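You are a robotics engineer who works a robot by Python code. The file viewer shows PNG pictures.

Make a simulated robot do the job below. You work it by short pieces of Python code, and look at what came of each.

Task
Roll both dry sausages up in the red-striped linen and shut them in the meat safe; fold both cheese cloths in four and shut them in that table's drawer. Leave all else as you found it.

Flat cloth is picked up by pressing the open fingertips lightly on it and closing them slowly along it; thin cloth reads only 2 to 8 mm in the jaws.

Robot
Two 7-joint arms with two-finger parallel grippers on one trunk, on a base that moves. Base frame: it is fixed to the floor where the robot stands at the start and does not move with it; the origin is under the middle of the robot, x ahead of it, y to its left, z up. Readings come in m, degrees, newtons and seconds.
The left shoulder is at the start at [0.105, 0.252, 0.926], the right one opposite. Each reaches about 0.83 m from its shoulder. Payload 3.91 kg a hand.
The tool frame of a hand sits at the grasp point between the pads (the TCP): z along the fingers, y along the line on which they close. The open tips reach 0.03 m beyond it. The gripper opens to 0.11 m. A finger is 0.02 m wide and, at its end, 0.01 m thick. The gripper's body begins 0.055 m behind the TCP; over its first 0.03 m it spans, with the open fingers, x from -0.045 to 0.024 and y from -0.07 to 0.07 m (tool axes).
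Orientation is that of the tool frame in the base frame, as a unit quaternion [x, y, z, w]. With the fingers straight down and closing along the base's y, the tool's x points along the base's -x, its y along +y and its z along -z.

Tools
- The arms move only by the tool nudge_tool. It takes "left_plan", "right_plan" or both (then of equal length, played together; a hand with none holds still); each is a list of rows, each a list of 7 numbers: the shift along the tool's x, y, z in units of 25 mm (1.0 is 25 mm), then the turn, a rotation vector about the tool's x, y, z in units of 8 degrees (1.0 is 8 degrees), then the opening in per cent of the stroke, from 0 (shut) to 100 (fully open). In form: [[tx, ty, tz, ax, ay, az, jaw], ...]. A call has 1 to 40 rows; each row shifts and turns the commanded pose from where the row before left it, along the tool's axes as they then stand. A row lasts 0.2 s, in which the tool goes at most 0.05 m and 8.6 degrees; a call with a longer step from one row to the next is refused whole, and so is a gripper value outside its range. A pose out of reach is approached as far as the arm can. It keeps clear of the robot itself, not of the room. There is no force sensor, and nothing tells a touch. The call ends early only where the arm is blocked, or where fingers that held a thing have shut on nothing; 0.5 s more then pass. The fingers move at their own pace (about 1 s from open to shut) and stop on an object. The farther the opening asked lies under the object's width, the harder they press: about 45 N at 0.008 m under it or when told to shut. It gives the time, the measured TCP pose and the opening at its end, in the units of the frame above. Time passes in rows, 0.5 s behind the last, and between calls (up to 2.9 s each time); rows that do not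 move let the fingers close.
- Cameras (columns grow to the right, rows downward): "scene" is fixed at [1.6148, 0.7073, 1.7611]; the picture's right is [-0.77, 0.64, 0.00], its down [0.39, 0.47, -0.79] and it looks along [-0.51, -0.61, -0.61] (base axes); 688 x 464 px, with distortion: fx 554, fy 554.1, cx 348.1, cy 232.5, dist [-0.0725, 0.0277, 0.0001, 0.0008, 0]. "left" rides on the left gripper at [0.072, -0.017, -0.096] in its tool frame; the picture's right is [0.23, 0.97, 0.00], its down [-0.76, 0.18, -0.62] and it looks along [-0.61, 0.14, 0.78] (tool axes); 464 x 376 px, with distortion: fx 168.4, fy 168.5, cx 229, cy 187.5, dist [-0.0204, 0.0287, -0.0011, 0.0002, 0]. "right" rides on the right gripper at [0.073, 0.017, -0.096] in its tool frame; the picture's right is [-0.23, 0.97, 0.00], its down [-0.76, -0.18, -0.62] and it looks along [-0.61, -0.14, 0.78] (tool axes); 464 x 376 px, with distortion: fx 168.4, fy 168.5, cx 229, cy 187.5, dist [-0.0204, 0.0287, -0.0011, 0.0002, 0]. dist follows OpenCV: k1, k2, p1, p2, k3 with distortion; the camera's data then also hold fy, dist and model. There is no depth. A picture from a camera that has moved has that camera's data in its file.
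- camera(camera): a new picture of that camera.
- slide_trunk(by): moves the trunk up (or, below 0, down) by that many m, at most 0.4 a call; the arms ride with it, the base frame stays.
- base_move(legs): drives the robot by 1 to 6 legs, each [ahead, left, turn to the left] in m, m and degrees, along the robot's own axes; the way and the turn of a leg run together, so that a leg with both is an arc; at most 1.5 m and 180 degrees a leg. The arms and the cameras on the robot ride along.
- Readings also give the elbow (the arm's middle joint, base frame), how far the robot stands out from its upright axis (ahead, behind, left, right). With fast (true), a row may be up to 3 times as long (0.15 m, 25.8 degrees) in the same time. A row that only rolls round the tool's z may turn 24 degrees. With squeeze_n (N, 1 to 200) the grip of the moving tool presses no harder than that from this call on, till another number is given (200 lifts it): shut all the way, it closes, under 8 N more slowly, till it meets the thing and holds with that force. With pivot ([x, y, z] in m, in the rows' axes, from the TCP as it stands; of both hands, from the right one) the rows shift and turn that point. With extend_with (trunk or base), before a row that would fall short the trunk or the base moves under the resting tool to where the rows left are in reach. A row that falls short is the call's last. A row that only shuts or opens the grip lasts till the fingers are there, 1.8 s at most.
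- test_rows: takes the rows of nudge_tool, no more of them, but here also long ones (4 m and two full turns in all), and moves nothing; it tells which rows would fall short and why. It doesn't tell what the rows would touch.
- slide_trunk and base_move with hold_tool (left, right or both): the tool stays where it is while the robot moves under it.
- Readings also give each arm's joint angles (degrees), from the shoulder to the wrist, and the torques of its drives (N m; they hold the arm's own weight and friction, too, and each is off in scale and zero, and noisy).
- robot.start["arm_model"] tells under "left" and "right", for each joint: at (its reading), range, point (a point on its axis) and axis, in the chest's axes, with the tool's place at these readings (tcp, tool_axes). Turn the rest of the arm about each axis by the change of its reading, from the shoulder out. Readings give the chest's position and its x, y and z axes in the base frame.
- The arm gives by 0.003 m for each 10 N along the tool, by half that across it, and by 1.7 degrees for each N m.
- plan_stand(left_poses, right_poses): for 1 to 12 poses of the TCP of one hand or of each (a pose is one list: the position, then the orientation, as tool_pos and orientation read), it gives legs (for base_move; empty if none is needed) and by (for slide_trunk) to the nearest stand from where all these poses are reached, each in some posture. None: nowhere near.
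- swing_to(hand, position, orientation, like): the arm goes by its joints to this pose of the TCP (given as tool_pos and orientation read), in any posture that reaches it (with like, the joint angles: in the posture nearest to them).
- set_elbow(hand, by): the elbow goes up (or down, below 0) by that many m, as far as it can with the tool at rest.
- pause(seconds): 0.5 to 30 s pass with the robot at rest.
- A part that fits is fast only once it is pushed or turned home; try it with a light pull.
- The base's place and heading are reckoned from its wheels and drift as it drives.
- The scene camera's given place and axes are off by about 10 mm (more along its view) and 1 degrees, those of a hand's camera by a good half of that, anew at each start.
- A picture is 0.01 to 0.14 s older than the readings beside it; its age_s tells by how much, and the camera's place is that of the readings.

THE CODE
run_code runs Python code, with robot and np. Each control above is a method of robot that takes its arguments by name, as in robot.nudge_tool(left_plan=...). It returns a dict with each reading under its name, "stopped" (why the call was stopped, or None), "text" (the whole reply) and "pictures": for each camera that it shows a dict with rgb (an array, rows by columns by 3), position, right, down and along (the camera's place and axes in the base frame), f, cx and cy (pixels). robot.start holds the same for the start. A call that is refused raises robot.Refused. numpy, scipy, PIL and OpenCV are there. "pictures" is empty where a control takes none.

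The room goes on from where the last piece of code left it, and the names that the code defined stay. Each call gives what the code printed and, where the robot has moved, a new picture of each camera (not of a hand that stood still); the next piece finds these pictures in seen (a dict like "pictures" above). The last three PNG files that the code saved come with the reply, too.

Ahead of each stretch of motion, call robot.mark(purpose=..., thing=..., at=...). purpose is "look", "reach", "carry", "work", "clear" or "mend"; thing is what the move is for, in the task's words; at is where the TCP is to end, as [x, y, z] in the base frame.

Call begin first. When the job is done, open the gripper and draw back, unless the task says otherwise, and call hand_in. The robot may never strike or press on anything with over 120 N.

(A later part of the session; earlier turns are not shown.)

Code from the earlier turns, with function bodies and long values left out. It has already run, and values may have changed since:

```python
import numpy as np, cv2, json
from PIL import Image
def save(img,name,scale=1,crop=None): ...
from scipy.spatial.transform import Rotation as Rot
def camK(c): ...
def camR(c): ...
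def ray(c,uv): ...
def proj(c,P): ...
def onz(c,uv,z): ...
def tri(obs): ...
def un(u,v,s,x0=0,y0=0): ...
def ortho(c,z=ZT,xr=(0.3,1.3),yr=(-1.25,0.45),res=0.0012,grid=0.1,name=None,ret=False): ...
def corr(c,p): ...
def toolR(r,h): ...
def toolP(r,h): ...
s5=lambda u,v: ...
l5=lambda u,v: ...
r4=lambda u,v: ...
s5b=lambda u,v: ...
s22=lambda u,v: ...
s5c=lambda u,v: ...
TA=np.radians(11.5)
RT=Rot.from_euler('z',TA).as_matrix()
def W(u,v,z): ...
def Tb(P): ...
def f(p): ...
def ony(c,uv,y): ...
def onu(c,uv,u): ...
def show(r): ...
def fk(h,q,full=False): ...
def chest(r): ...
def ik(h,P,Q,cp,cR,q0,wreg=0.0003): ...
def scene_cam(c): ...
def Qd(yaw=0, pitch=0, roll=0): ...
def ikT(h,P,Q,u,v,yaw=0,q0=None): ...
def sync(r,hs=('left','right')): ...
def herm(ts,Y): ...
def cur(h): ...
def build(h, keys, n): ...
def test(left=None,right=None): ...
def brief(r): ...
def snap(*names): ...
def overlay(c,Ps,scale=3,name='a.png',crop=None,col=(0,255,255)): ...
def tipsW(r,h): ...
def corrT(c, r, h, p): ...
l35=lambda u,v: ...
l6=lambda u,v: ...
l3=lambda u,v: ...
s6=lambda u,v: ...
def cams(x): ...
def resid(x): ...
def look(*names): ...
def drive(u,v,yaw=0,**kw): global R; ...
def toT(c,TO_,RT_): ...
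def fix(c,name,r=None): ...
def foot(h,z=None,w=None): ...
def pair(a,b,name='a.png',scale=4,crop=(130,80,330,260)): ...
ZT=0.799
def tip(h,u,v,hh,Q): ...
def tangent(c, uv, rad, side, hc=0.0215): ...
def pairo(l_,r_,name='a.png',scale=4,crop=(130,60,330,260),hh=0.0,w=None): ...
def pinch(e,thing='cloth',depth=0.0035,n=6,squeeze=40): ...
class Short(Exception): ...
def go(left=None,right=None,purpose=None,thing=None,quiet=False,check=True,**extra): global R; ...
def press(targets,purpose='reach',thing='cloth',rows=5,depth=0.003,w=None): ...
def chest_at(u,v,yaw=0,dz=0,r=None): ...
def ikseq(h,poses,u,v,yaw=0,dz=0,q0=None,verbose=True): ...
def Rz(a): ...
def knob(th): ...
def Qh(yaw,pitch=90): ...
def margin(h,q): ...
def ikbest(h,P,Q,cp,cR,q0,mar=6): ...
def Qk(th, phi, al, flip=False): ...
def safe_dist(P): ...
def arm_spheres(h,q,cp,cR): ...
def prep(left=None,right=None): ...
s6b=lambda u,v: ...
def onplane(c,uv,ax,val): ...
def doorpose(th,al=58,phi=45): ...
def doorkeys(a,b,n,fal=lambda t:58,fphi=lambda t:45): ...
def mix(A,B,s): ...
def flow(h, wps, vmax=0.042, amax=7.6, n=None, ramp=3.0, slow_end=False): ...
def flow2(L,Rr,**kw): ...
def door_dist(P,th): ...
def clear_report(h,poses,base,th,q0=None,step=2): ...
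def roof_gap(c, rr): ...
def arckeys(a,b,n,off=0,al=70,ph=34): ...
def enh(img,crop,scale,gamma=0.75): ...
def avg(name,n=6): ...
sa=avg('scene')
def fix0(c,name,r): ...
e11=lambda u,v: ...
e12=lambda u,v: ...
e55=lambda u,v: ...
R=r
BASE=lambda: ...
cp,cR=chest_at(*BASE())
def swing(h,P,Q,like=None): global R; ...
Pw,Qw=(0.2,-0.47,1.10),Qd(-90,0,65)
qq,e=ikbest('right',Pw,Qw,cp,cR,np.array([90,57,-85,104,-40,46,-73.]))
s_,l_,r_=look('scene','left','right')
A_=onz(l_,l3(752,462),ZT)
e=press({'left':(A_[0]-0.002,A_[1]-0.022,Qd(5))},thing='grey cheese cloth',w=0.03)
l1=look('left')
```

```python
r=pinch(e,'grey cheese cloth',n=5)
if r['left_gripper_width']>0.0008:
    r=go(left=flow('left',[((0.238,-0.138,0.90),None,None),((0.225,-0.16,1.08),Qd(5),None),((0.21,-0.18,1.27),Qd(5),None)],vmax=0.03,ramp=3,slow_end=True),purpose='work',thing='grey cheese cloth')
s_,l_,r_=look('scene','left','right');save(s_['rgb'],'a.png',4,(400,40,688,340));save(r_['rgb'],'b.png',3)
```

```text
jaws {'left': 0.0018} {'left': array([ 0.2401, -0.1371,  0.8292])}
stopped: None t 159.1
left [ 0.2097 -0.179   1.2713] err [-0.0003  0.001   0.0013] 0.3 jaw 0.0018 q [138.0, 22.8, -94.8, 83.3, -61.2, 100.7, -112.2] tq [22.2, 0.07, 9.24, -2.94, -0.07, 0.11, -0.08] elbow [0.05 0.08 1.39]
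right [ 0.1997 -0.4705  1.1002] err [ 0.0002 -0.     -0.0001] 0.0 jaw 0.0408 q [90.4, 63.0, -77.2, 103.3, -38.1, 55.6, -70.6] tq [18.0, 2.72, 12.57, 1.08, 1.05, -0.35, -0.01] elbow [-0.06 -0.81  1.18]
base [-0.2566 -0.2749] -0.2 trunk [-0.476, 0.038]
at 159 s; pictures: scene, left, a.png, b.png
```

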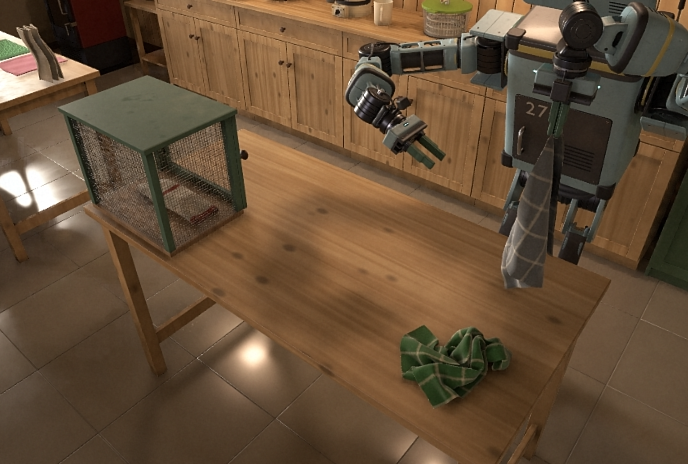

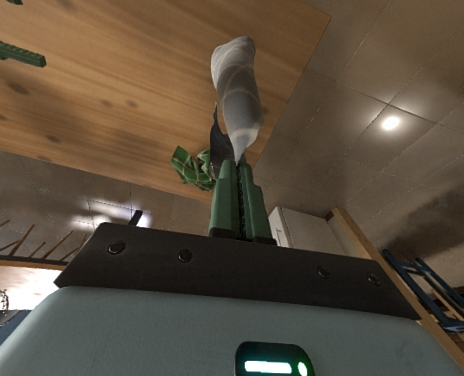

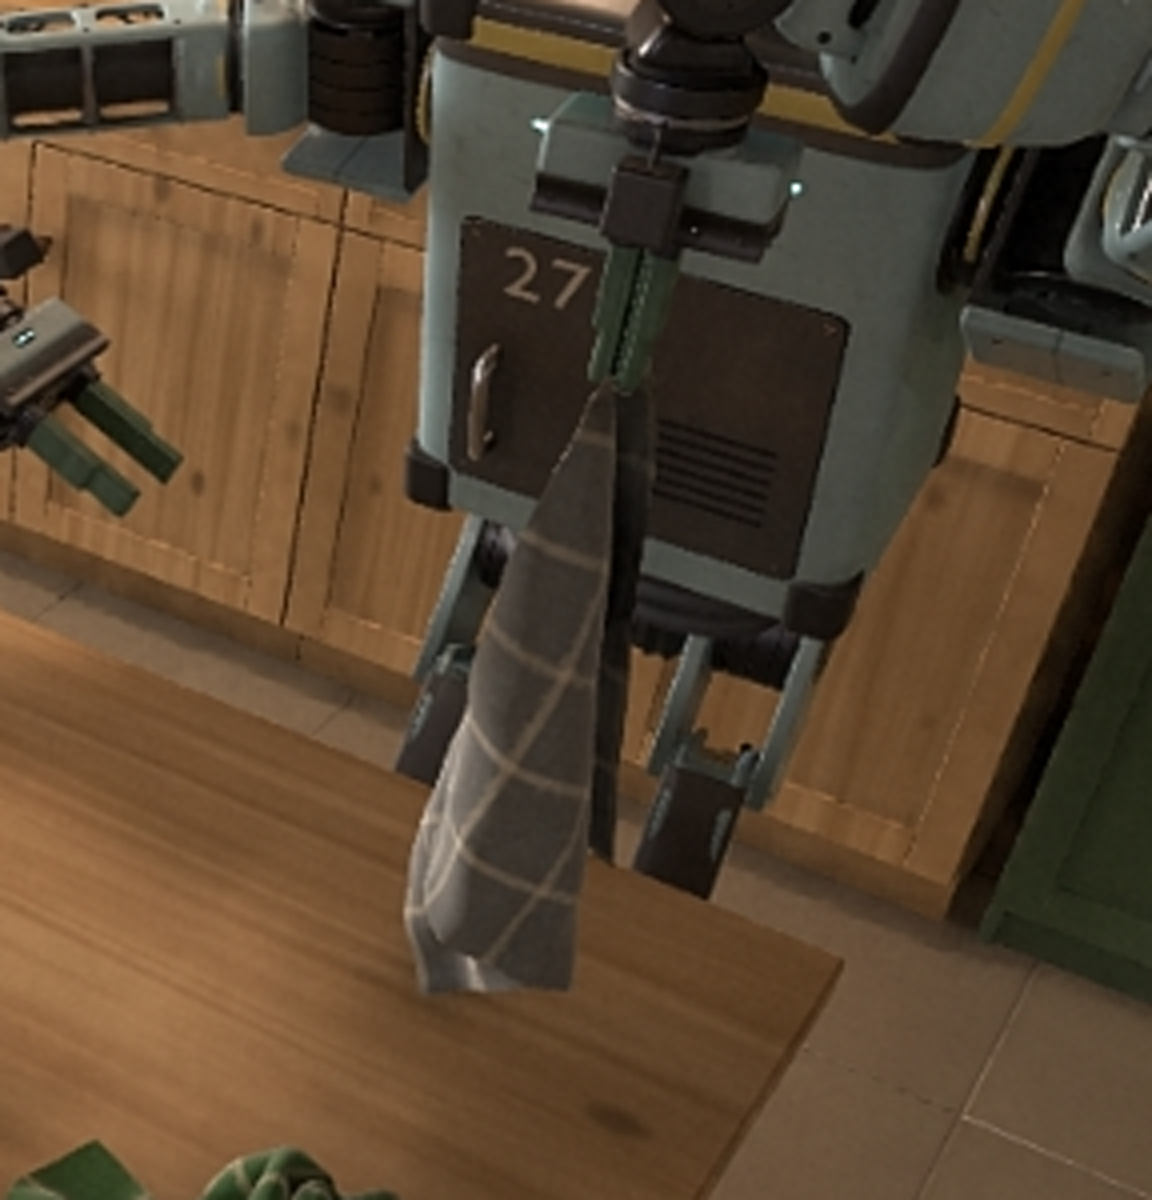

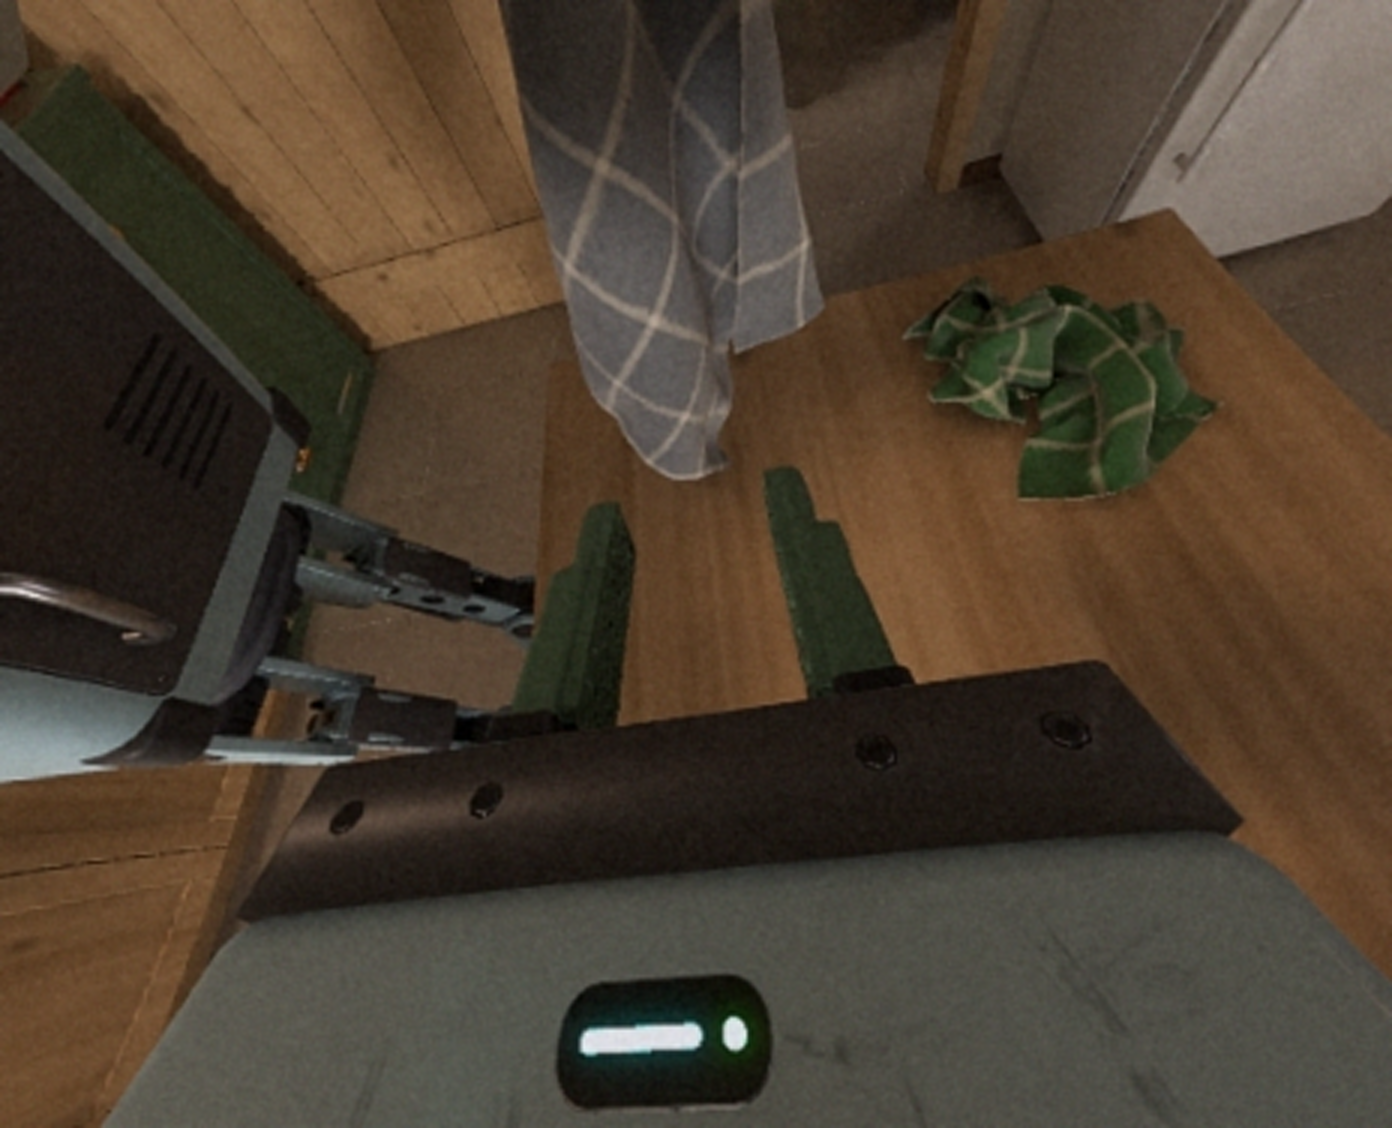

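```python
sa,la,ra=avg('scene',4),avg('left',4),avg('right',4)
Image.fromarray(enh(sa['rgb'],(485,125,585,300),7.5,0.6)).save('a.png')
Image.fromarray(enh(ra['rgb'],(155,0,290,170),7.5,0.7)).save('b.png')
Image.fromarray(enh(la['rgb'],(185,25,290,205),7,0.6)).save('c.png')
print(robot.camera(camera='left')['clock'])
```

```text
Traceback (most recent call last):
  File "code77", line 6, in <module>
    print(robot.camera(camera='left')['clock'])
          ~~~~~~~~~~~~~~~~~~~~~~~~~~~^^^^^^^^^
KeyError: 'clock'
at 162 s; pictures: a.png, b.png, c.png
```

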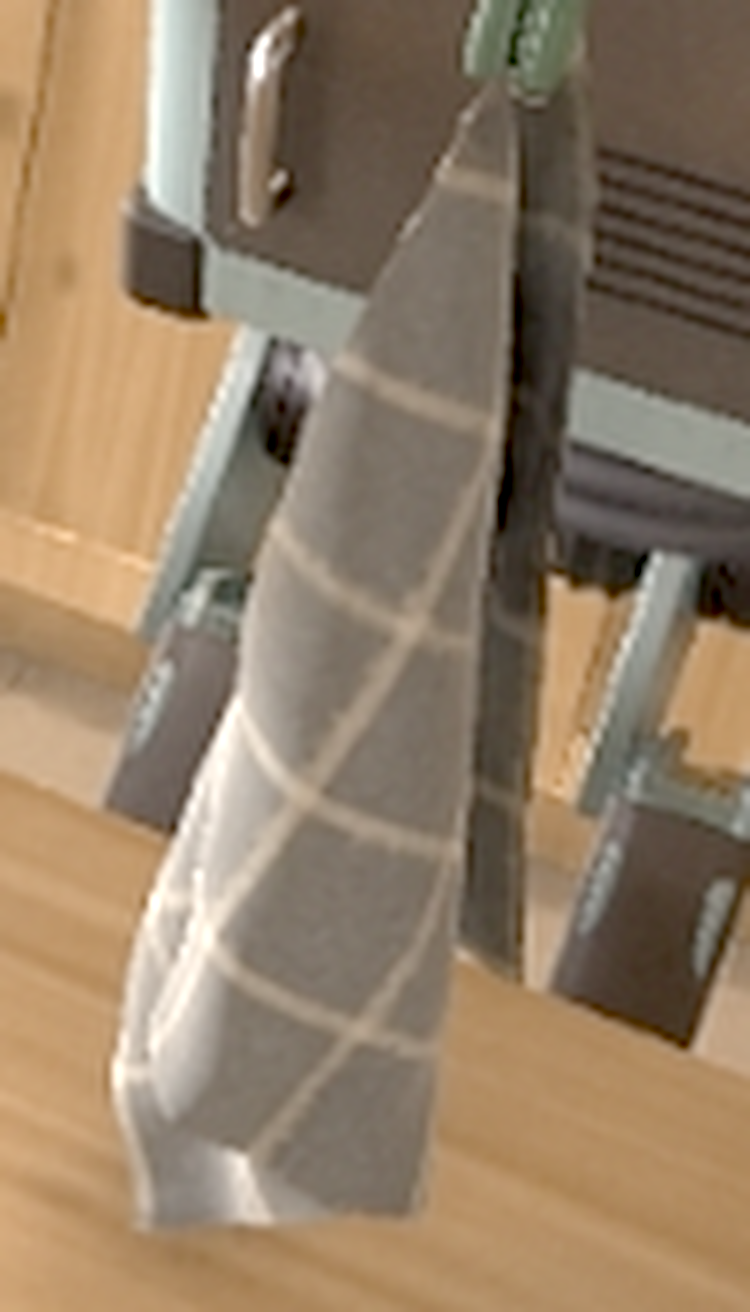

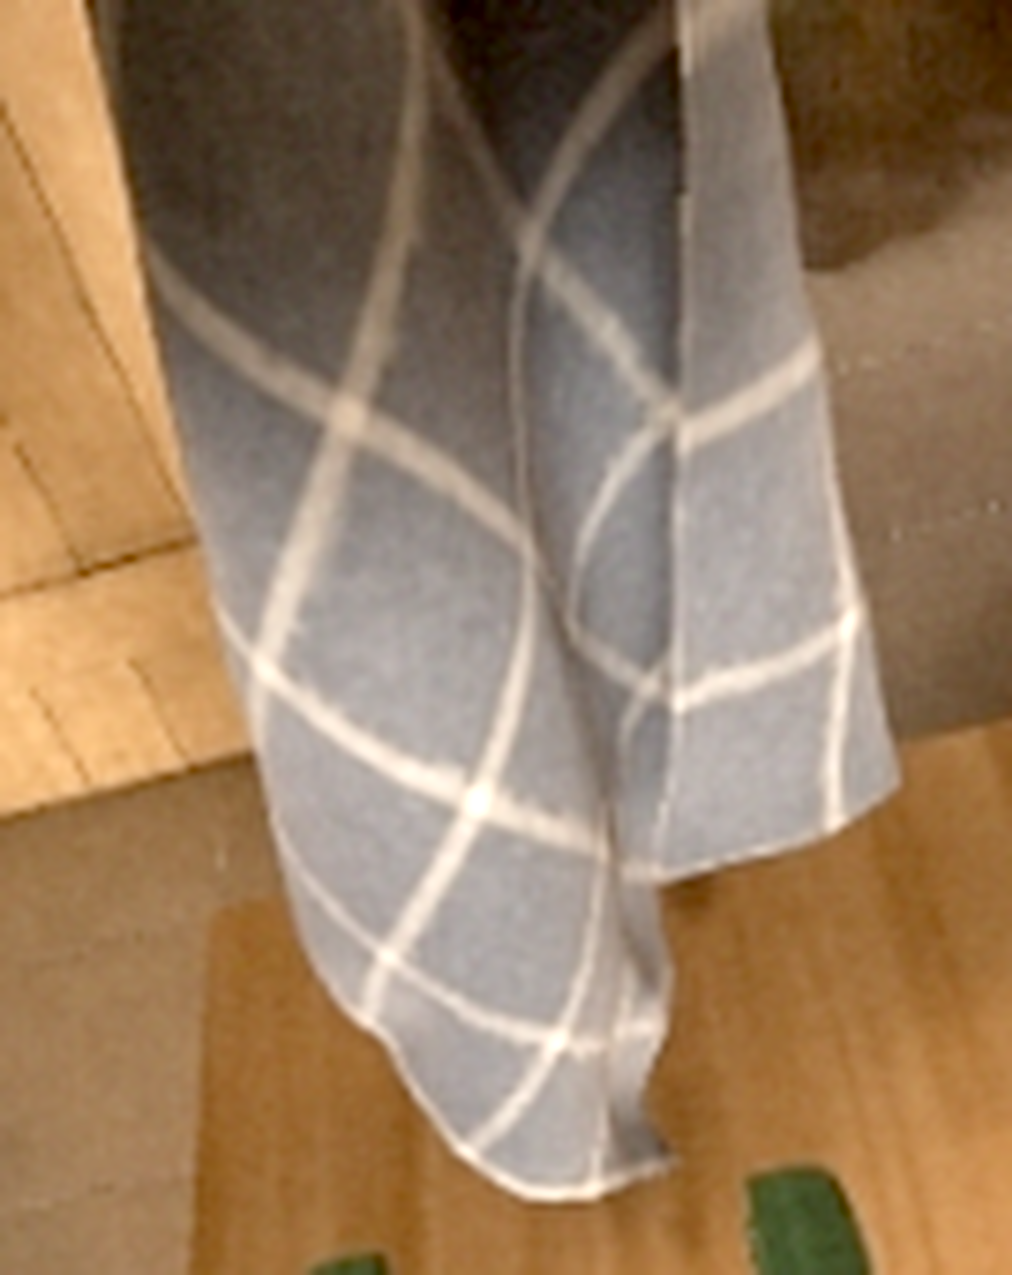

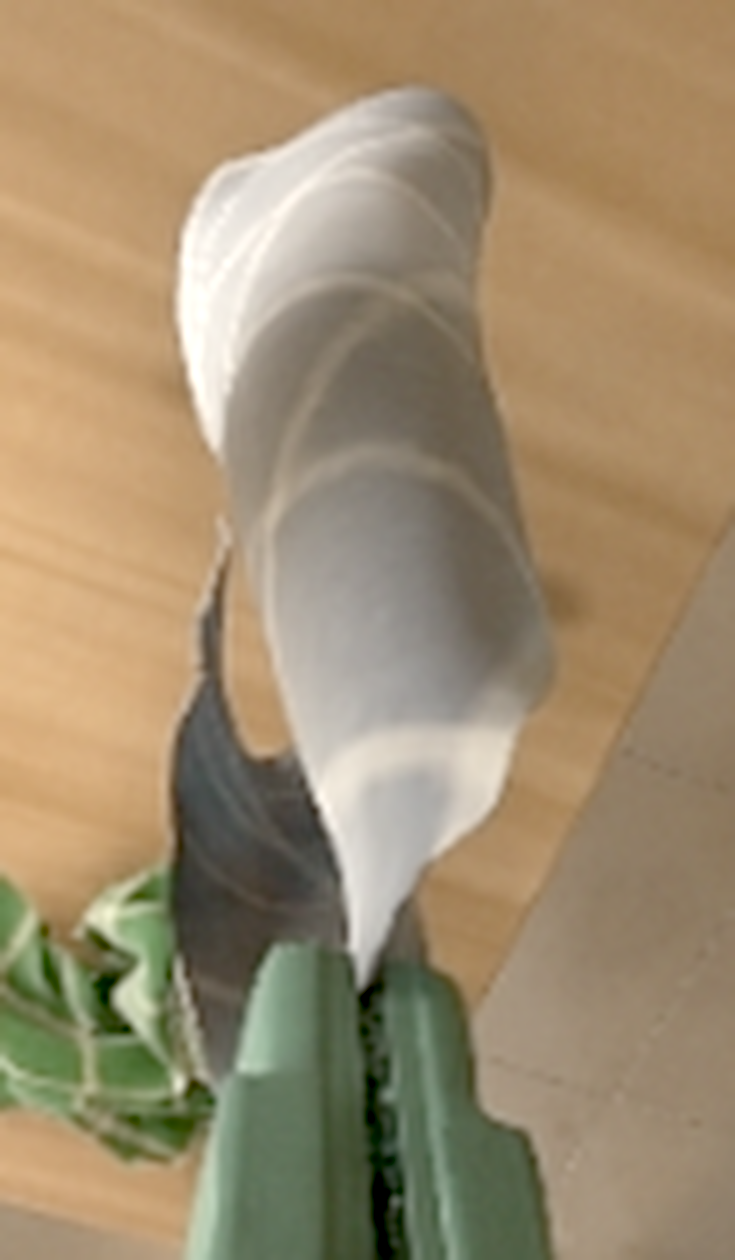

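```python
es=lambda u,v:un(u,v,7.5,485,125);er=lambda u,v:un(u,v,7.5,155,0);el_=lambda u,v:un(u,v,7,185,25)
print('B',tri([(la,el_(222,518)),(ra,er(660,882))]))
print('far fold bottom',tri([(sa,es(422,1215)),(ra,er(897,785))]))
print('C',tri([(sa,es(140,1225)),(ra,er(678,1160))]))
print('x line',tri([(sa,es(362,1030)),(ra,er(852,620))]),tri([(sa,es(255,1158)),(ra,er(833,825))]),tri([(sa,es(205,930)),(ra,er(678,708))]))
# epipolar lines
def epi(c1,uv,z0,z1,n=12):
    return np.array([onz(c1,uv,z) for z in np.linspace(z0,z1,n)])
print(epi(sa,es(520,980),0.85,1.0,6))
overlay(sa,epi(ra,er(660,882),0.88,1.0),7.5,'a.png',(485,125,585,300))
overlay(la,np.vstack([epi(ra,er(660,882),0.88,1.0),epi(sa,es(520,980),0.88,1.0)]),7,'b.png',(185,25,290,205))
```

```text
B (array([ 0.2208, -0.2124,  0.9385]), [0.0002, 0.0002])
far fold bottom (array([ 0.2958, -0.1187,  0.9009]), [0.0254, 0.0254])
C (array([ 0.2103, -0.2091,  0.7992]), [0.0004, 0.0004])
x line (array([ 0.2862, -0.1401,  0.9647]), [0.0097, 0.0097]) (array([ 0.2801, -0.1599,  0.9033]), [0.0042, 0.0042]) (array([ 0.2422, -0.1915,  0.966 ]), [0.0123, 0.0123])
[[ 0.0692 -0.1418  0.85  ]
 [ 0.1088 -0.1331  0.88  ]
 [ 0.1485 -0.1243  0.91  ]
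 [ 0.1881 -0.1156  0.94  ]
 [ 0.2277 -0.1068  0.97  ]
 [ 0.2674 -0.0981  1.    ]]
at 162 s; pictures: a.png, b.png
```

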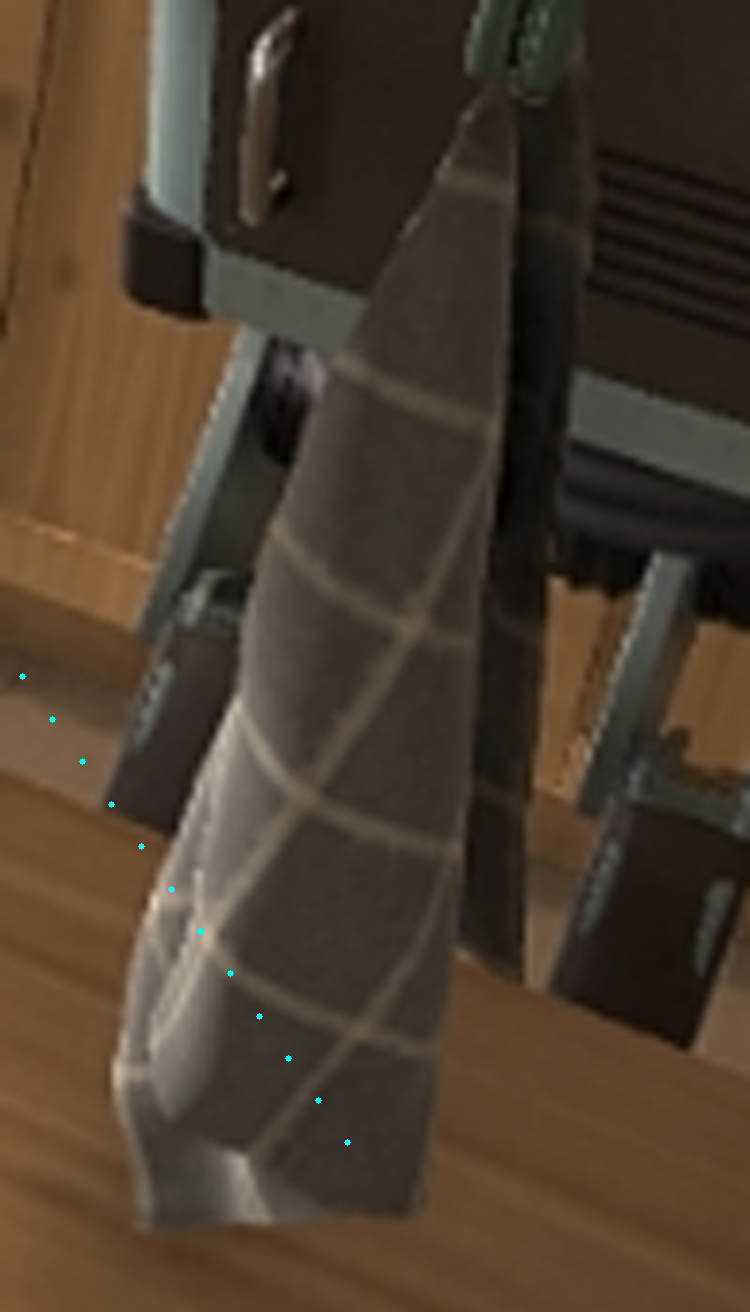

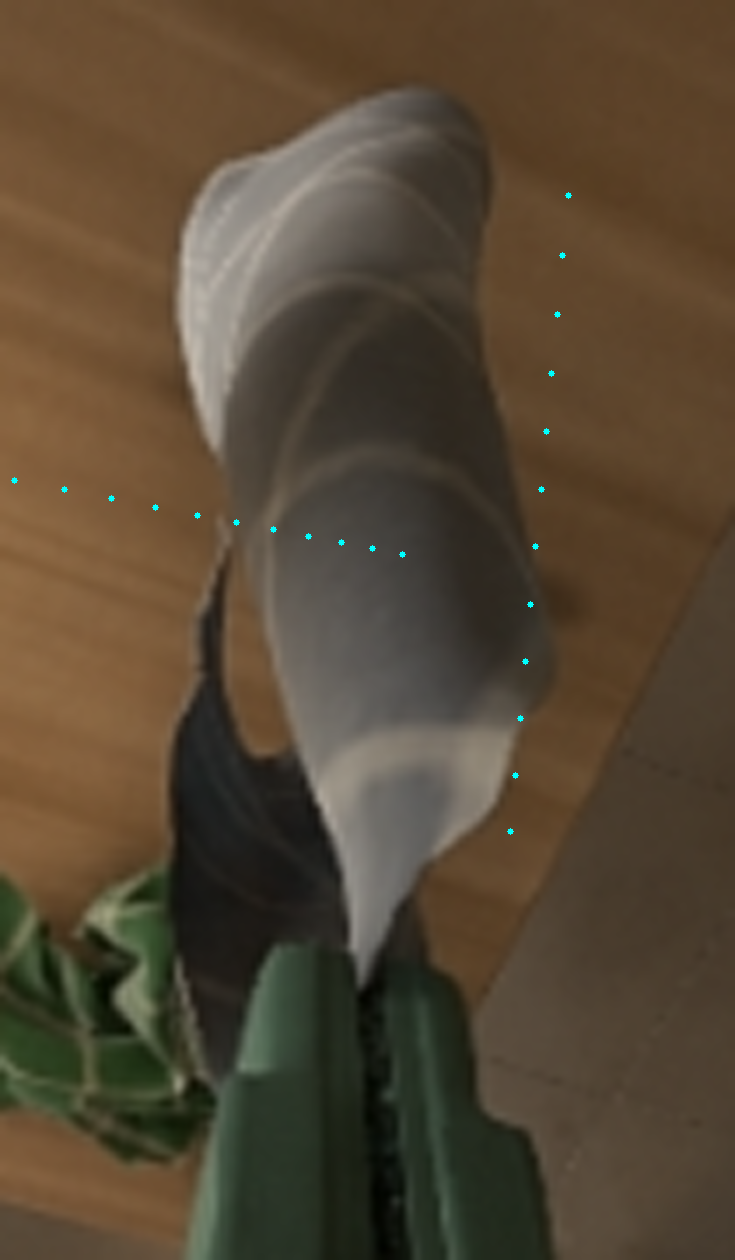

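```python
B_=np.array([0.2208,-0.2124,0.9385+0.006])
QB=Rz(-58)@Qd(-90,0,80);print(QB)
gp=B_+np.array([0.012,0,0.014])
Pp=gp-QB[:,2]*0.095
r=go(right=flow('right',[((0.14,-0.38,1.02),mix(cur('right')[1],QB,0.6),0.035),(Pp,QB,0.035)]),purpose='reach',thing='grey cheese cloth, second corner')
sa,lb,rb=avg('scene',3),avg('left',3),avg('right',3)
overlay(rb,[B_,gp],4,'a.png',(90,0,390,260));overlay(lb,np.vstack([foot('right'),[B_-[0,0,0.006]]]),6,'b.png',(120,20,300,205))
```

```text
[[ 0.1473  0.5299  0.8352]
 [ 0.092  -0.848   0.5219]
 [ 0.9848  0.     -0.1736]]
stopped: None t 164.8
left [ 0.2096 -0.1792  1.2722] err [-0.0004  0.0008  0.0022] 0.3 jaw 0.0018 q [138.2, 22.7, -94.8, 83.2, -61.2, 100.9, -112.3] tq [21.44, 0.29, 8.97, -2.72, -0.12, -0.02, -0.11] elbow [0.05 0.07 1.39]
right [ 0.1551 -0.2619  0.9742] err [ 0.0016  0.0001 -0.0008] 0.5 jaw 0.0348 q [89.3, 23.3, -118.1, 124.3, -27.5, -76.0, -74.0] tq [17.53, 0.41, 10.06, 4.38, -1.26, -0.35, -0.03] elbow [ 0.07 -0.64  1.12]
base [-0.2567 -0.275 ] -0.2 trunk [-0.476, 0.038]
at 165 s; pictures: scene, right, a.png, b.png
```

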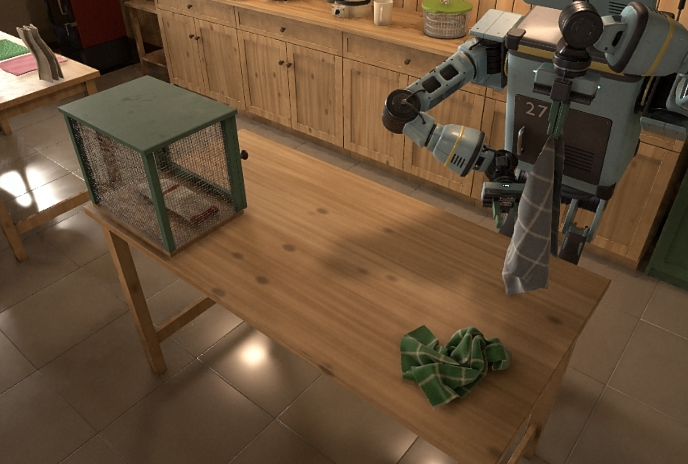

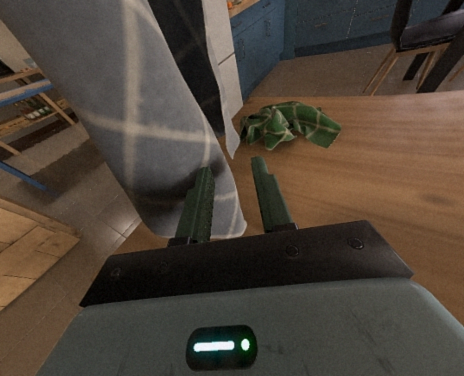

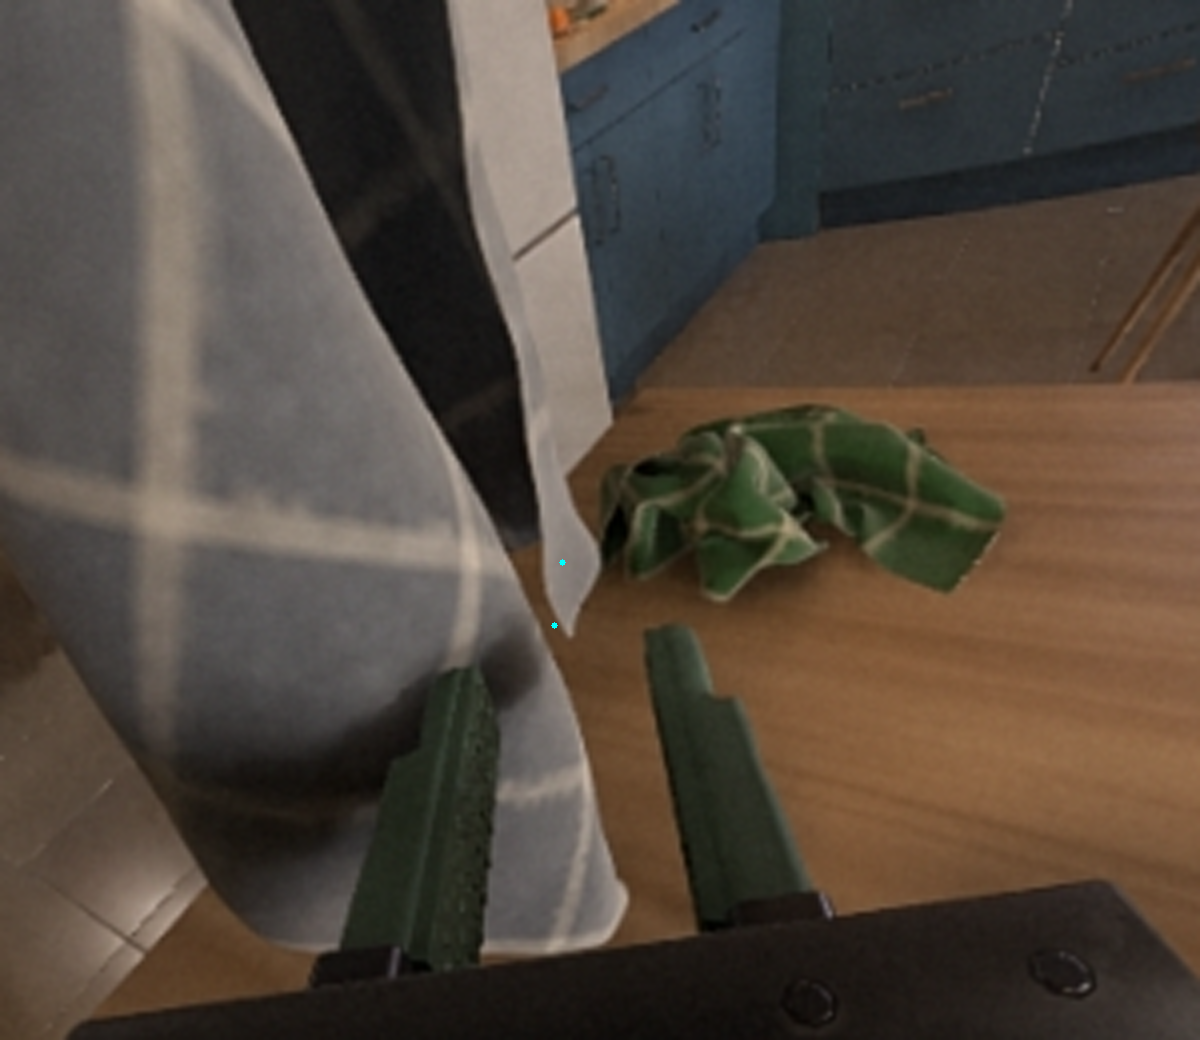

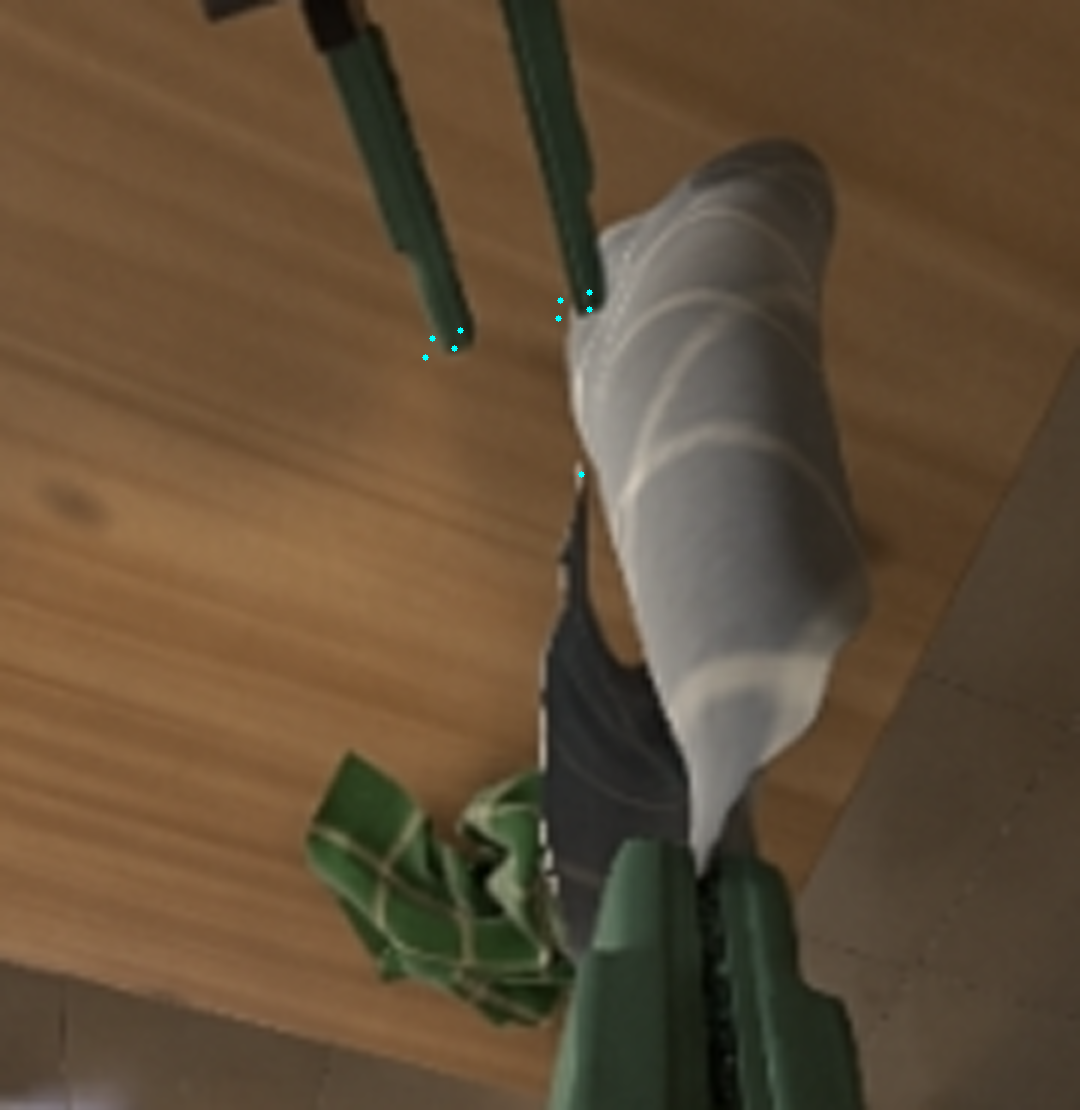

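```python
Bn,res=tri([(ra,er(660,882)),(rb,un(570,637,4,90,0))]);print(Bn,res)
print('edge up',tri([(ra,er(675,710)),(rb,un(528,415,4,90,0))]))
Bn=0.5*(Bn+tri([(rb,un(570,637,4,90,0)),(dict(lb,position=lb['position']+np.array([0,-0.006,0.006])),un(580,463,6,120,20))])[0]);print(Bn)
QB2=Rz(-62)@Qd(-90,0,80)
tipc=Bn+np.array([0.021,0.006,0.012])
r=go(right=[(4,tipc-QB2[:,2]*0.063+QB2[:,1]*0.003,QB2,0.027),(8,tipc-QB2[:,2]*0.03,QB2,0.027)],purpose='reach',thing='grey cheese cloth, second corner')
lc,rc=avg('left',3),avg('right',3)
save(rc['rgb'],'a.png',6,(150,70,320,250));save(lc['rgb'],'b.png',7,(140,30,300,180))
```

```text
[ 0.2207 -0.2169  0.9416] [0.0007, 0.0007]
edge up (array([ 0.2315, -0.2159,  0.9989]), [0.0035, 0.0035])
[ 0.2191 -0.2184  0.9428]
stopped: None t 168.5
left [ 0.2098 -0.179   1.2719] err [-0.0002  0.001   0.0019] 0.3 jaw 0.0018 q [138.1, 22.7, -94.8, 83.2, -61.2, 100.8, -112.3] tq [21.81, 0.03, 9.05, -2.72, -0.07, 0.02, -0.11] elbow [0.05 0.07 1.39]
right [ 0.2154 -0.2259  0.9596] err [ 0.0014  0.0004 -0.0004] 0.3 jaw 0.0258 q [88.4, 16.0, -114.4, 109.4, -23.2, -71.5, -72.0] tq [20.3, -0.63, 11.05, 3.55, -1.13, -0.3, -0.04] elbow [ 0.08 -0.6   1.11]
base [-0.2566 -0.2749] -0.2 trunk [-0.476, 0.038]
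at 169 s; pictures: scene, right, a.png, b.png
```

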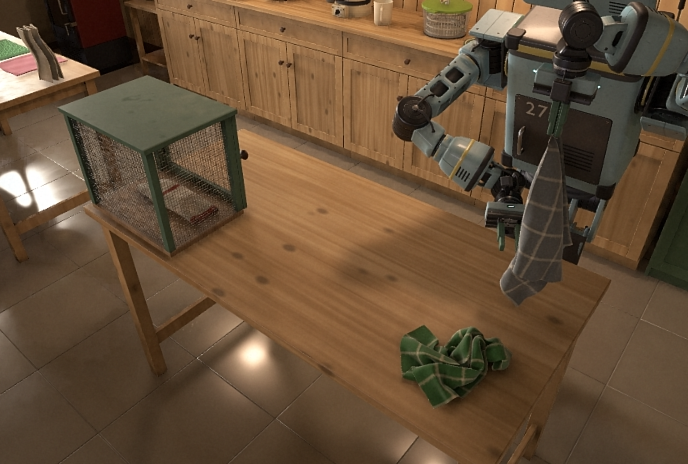

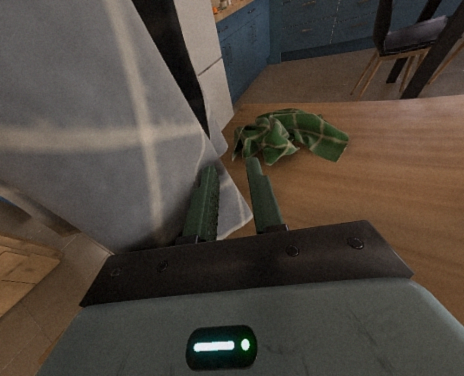

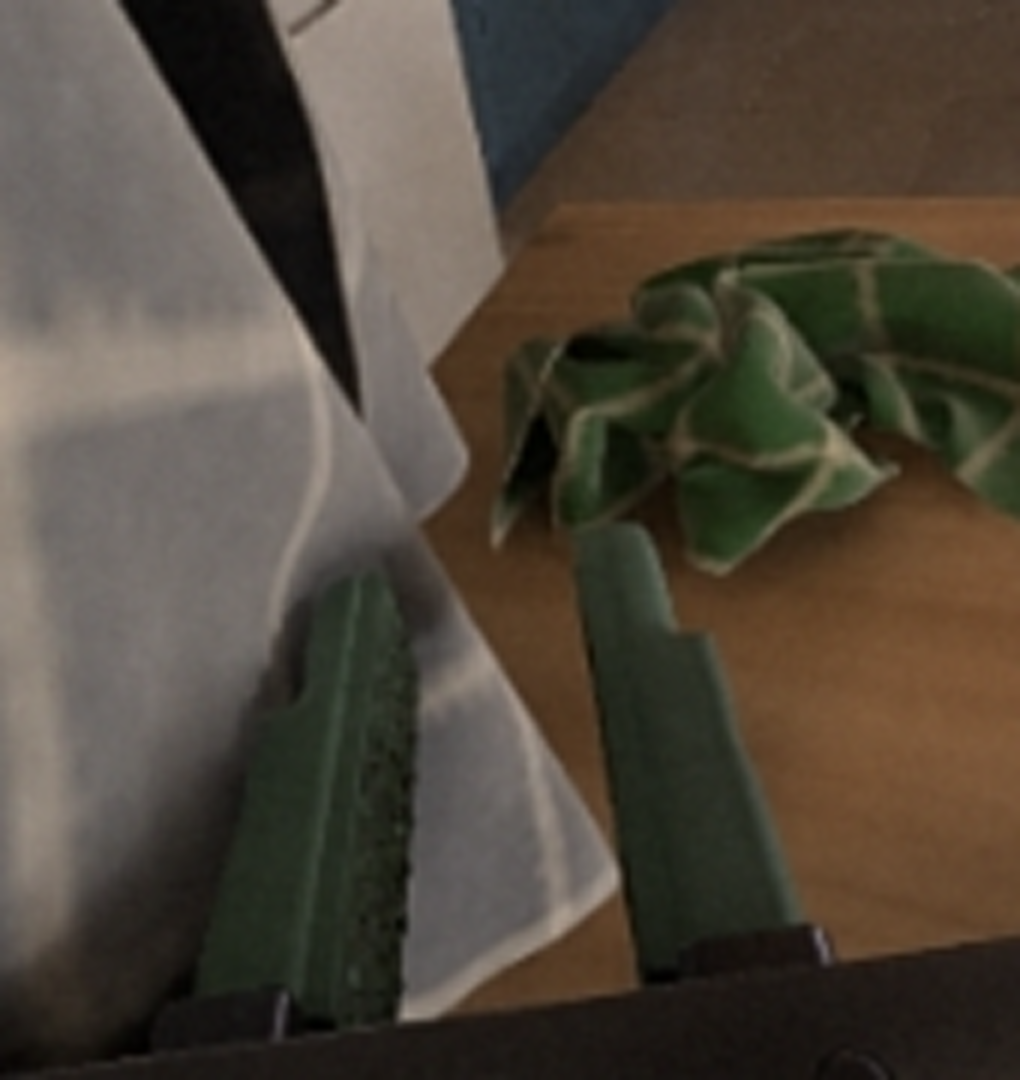

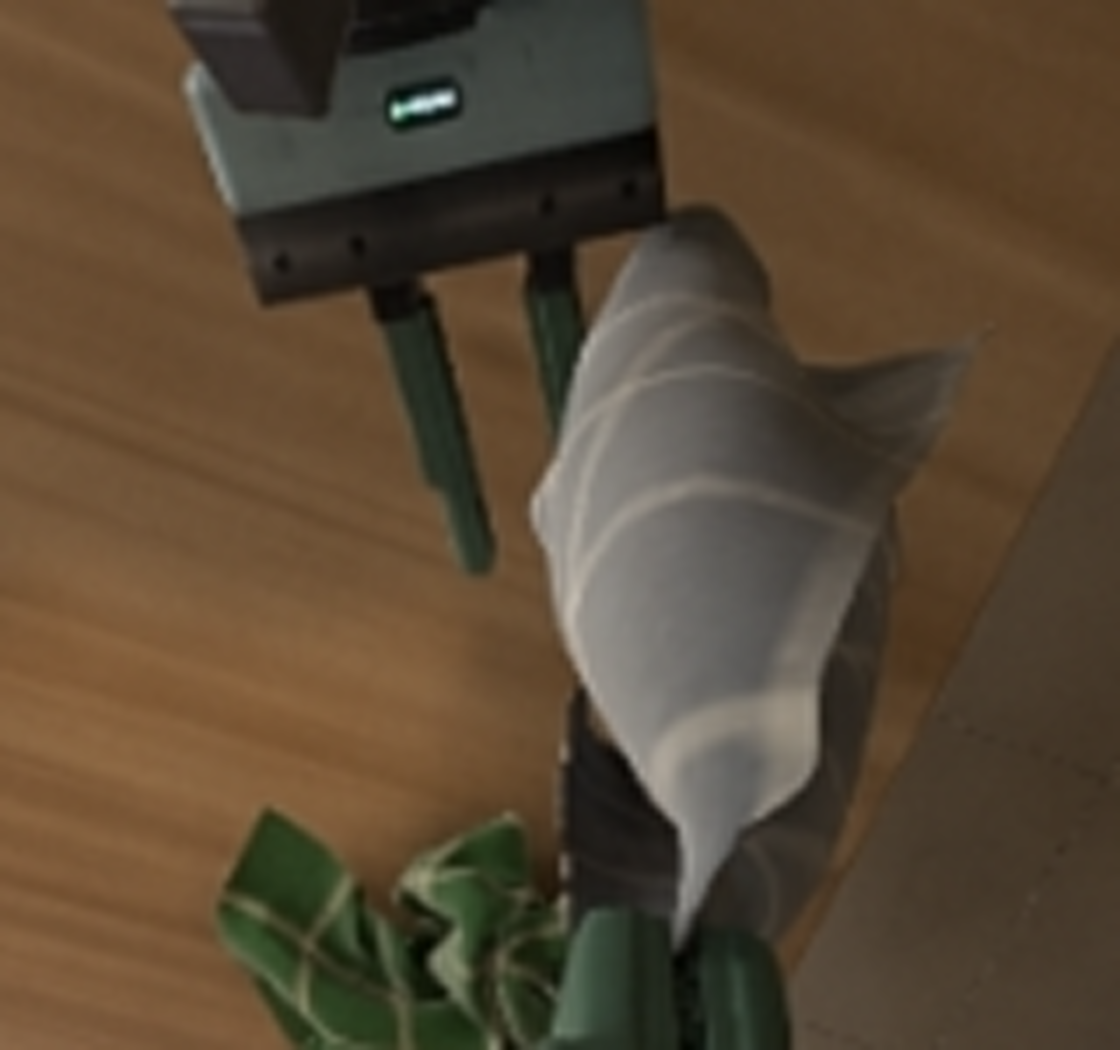

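```python
QB3=Rz(-36)@Qd(-90,0,80)
tipp=Bn+np.array([-0.012,-0.038,0.013])
r=go(right=flow('right',[(tipp-QB3[:,2]*0.03,QB3,0.027)],vmax=0.015,amax=5),purpose='mend',thing='grey cheese cloth, second corner')
```

```text
stopped: None t 173.6
left [ 0.2097 -0.1789  1.2721] err [-0.0003  0.0011  0.0021] 0.3 jaw 0.0018 q [138.3, 22.7, -94.7, 83.2, -61.2, 100.9, -112.2] tq [21.44, 0.01, 9.09, -2.73, -0.07, 0.01, -0.13] elbow [0.05 0.07 1.39]
right [ 0.1907 -0.2799  0.9603] err [ 0.001   0.0003 -0.0007] 0.5 jaw 0.0258 q [94.6, 34.3, -120.2, 115.1, -47.2, -38.0, -57.9] tq [18.71, 0.29, 10.84, 3.0, -0.63, -0.74, -0.04] elbow [ 0.05 -0.7   1.15]
base [-0.2566 -0.2749] -0.2 trunk [-0.476, 0.038]
at 174 s; pictures: scene, right
```

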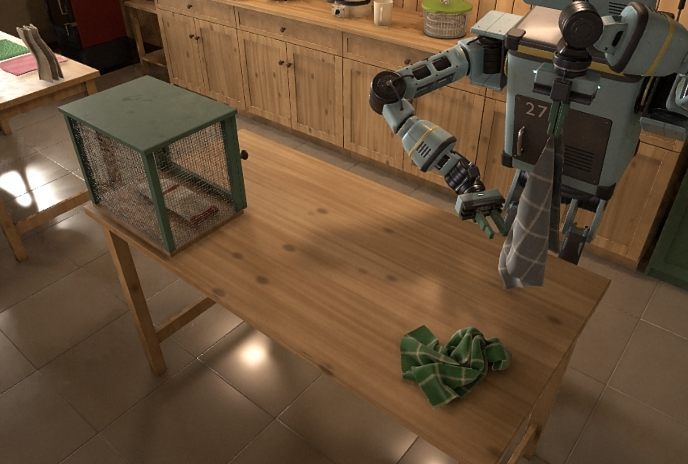

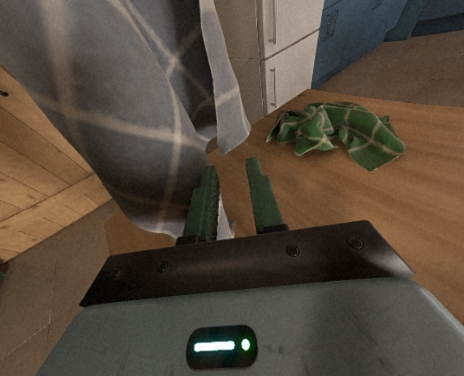

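```python
lc,rc=avg('left',3),avg('right',3)
overlay(rc,[Bn],5,'a.png',(130,30,350,250));overlay(lc,[Bn+np.array([0,0.006,-0.006])],7,'b.png',(140,30,300,180))
```

```text
at 175 s; pictures: a.png, b.png
```

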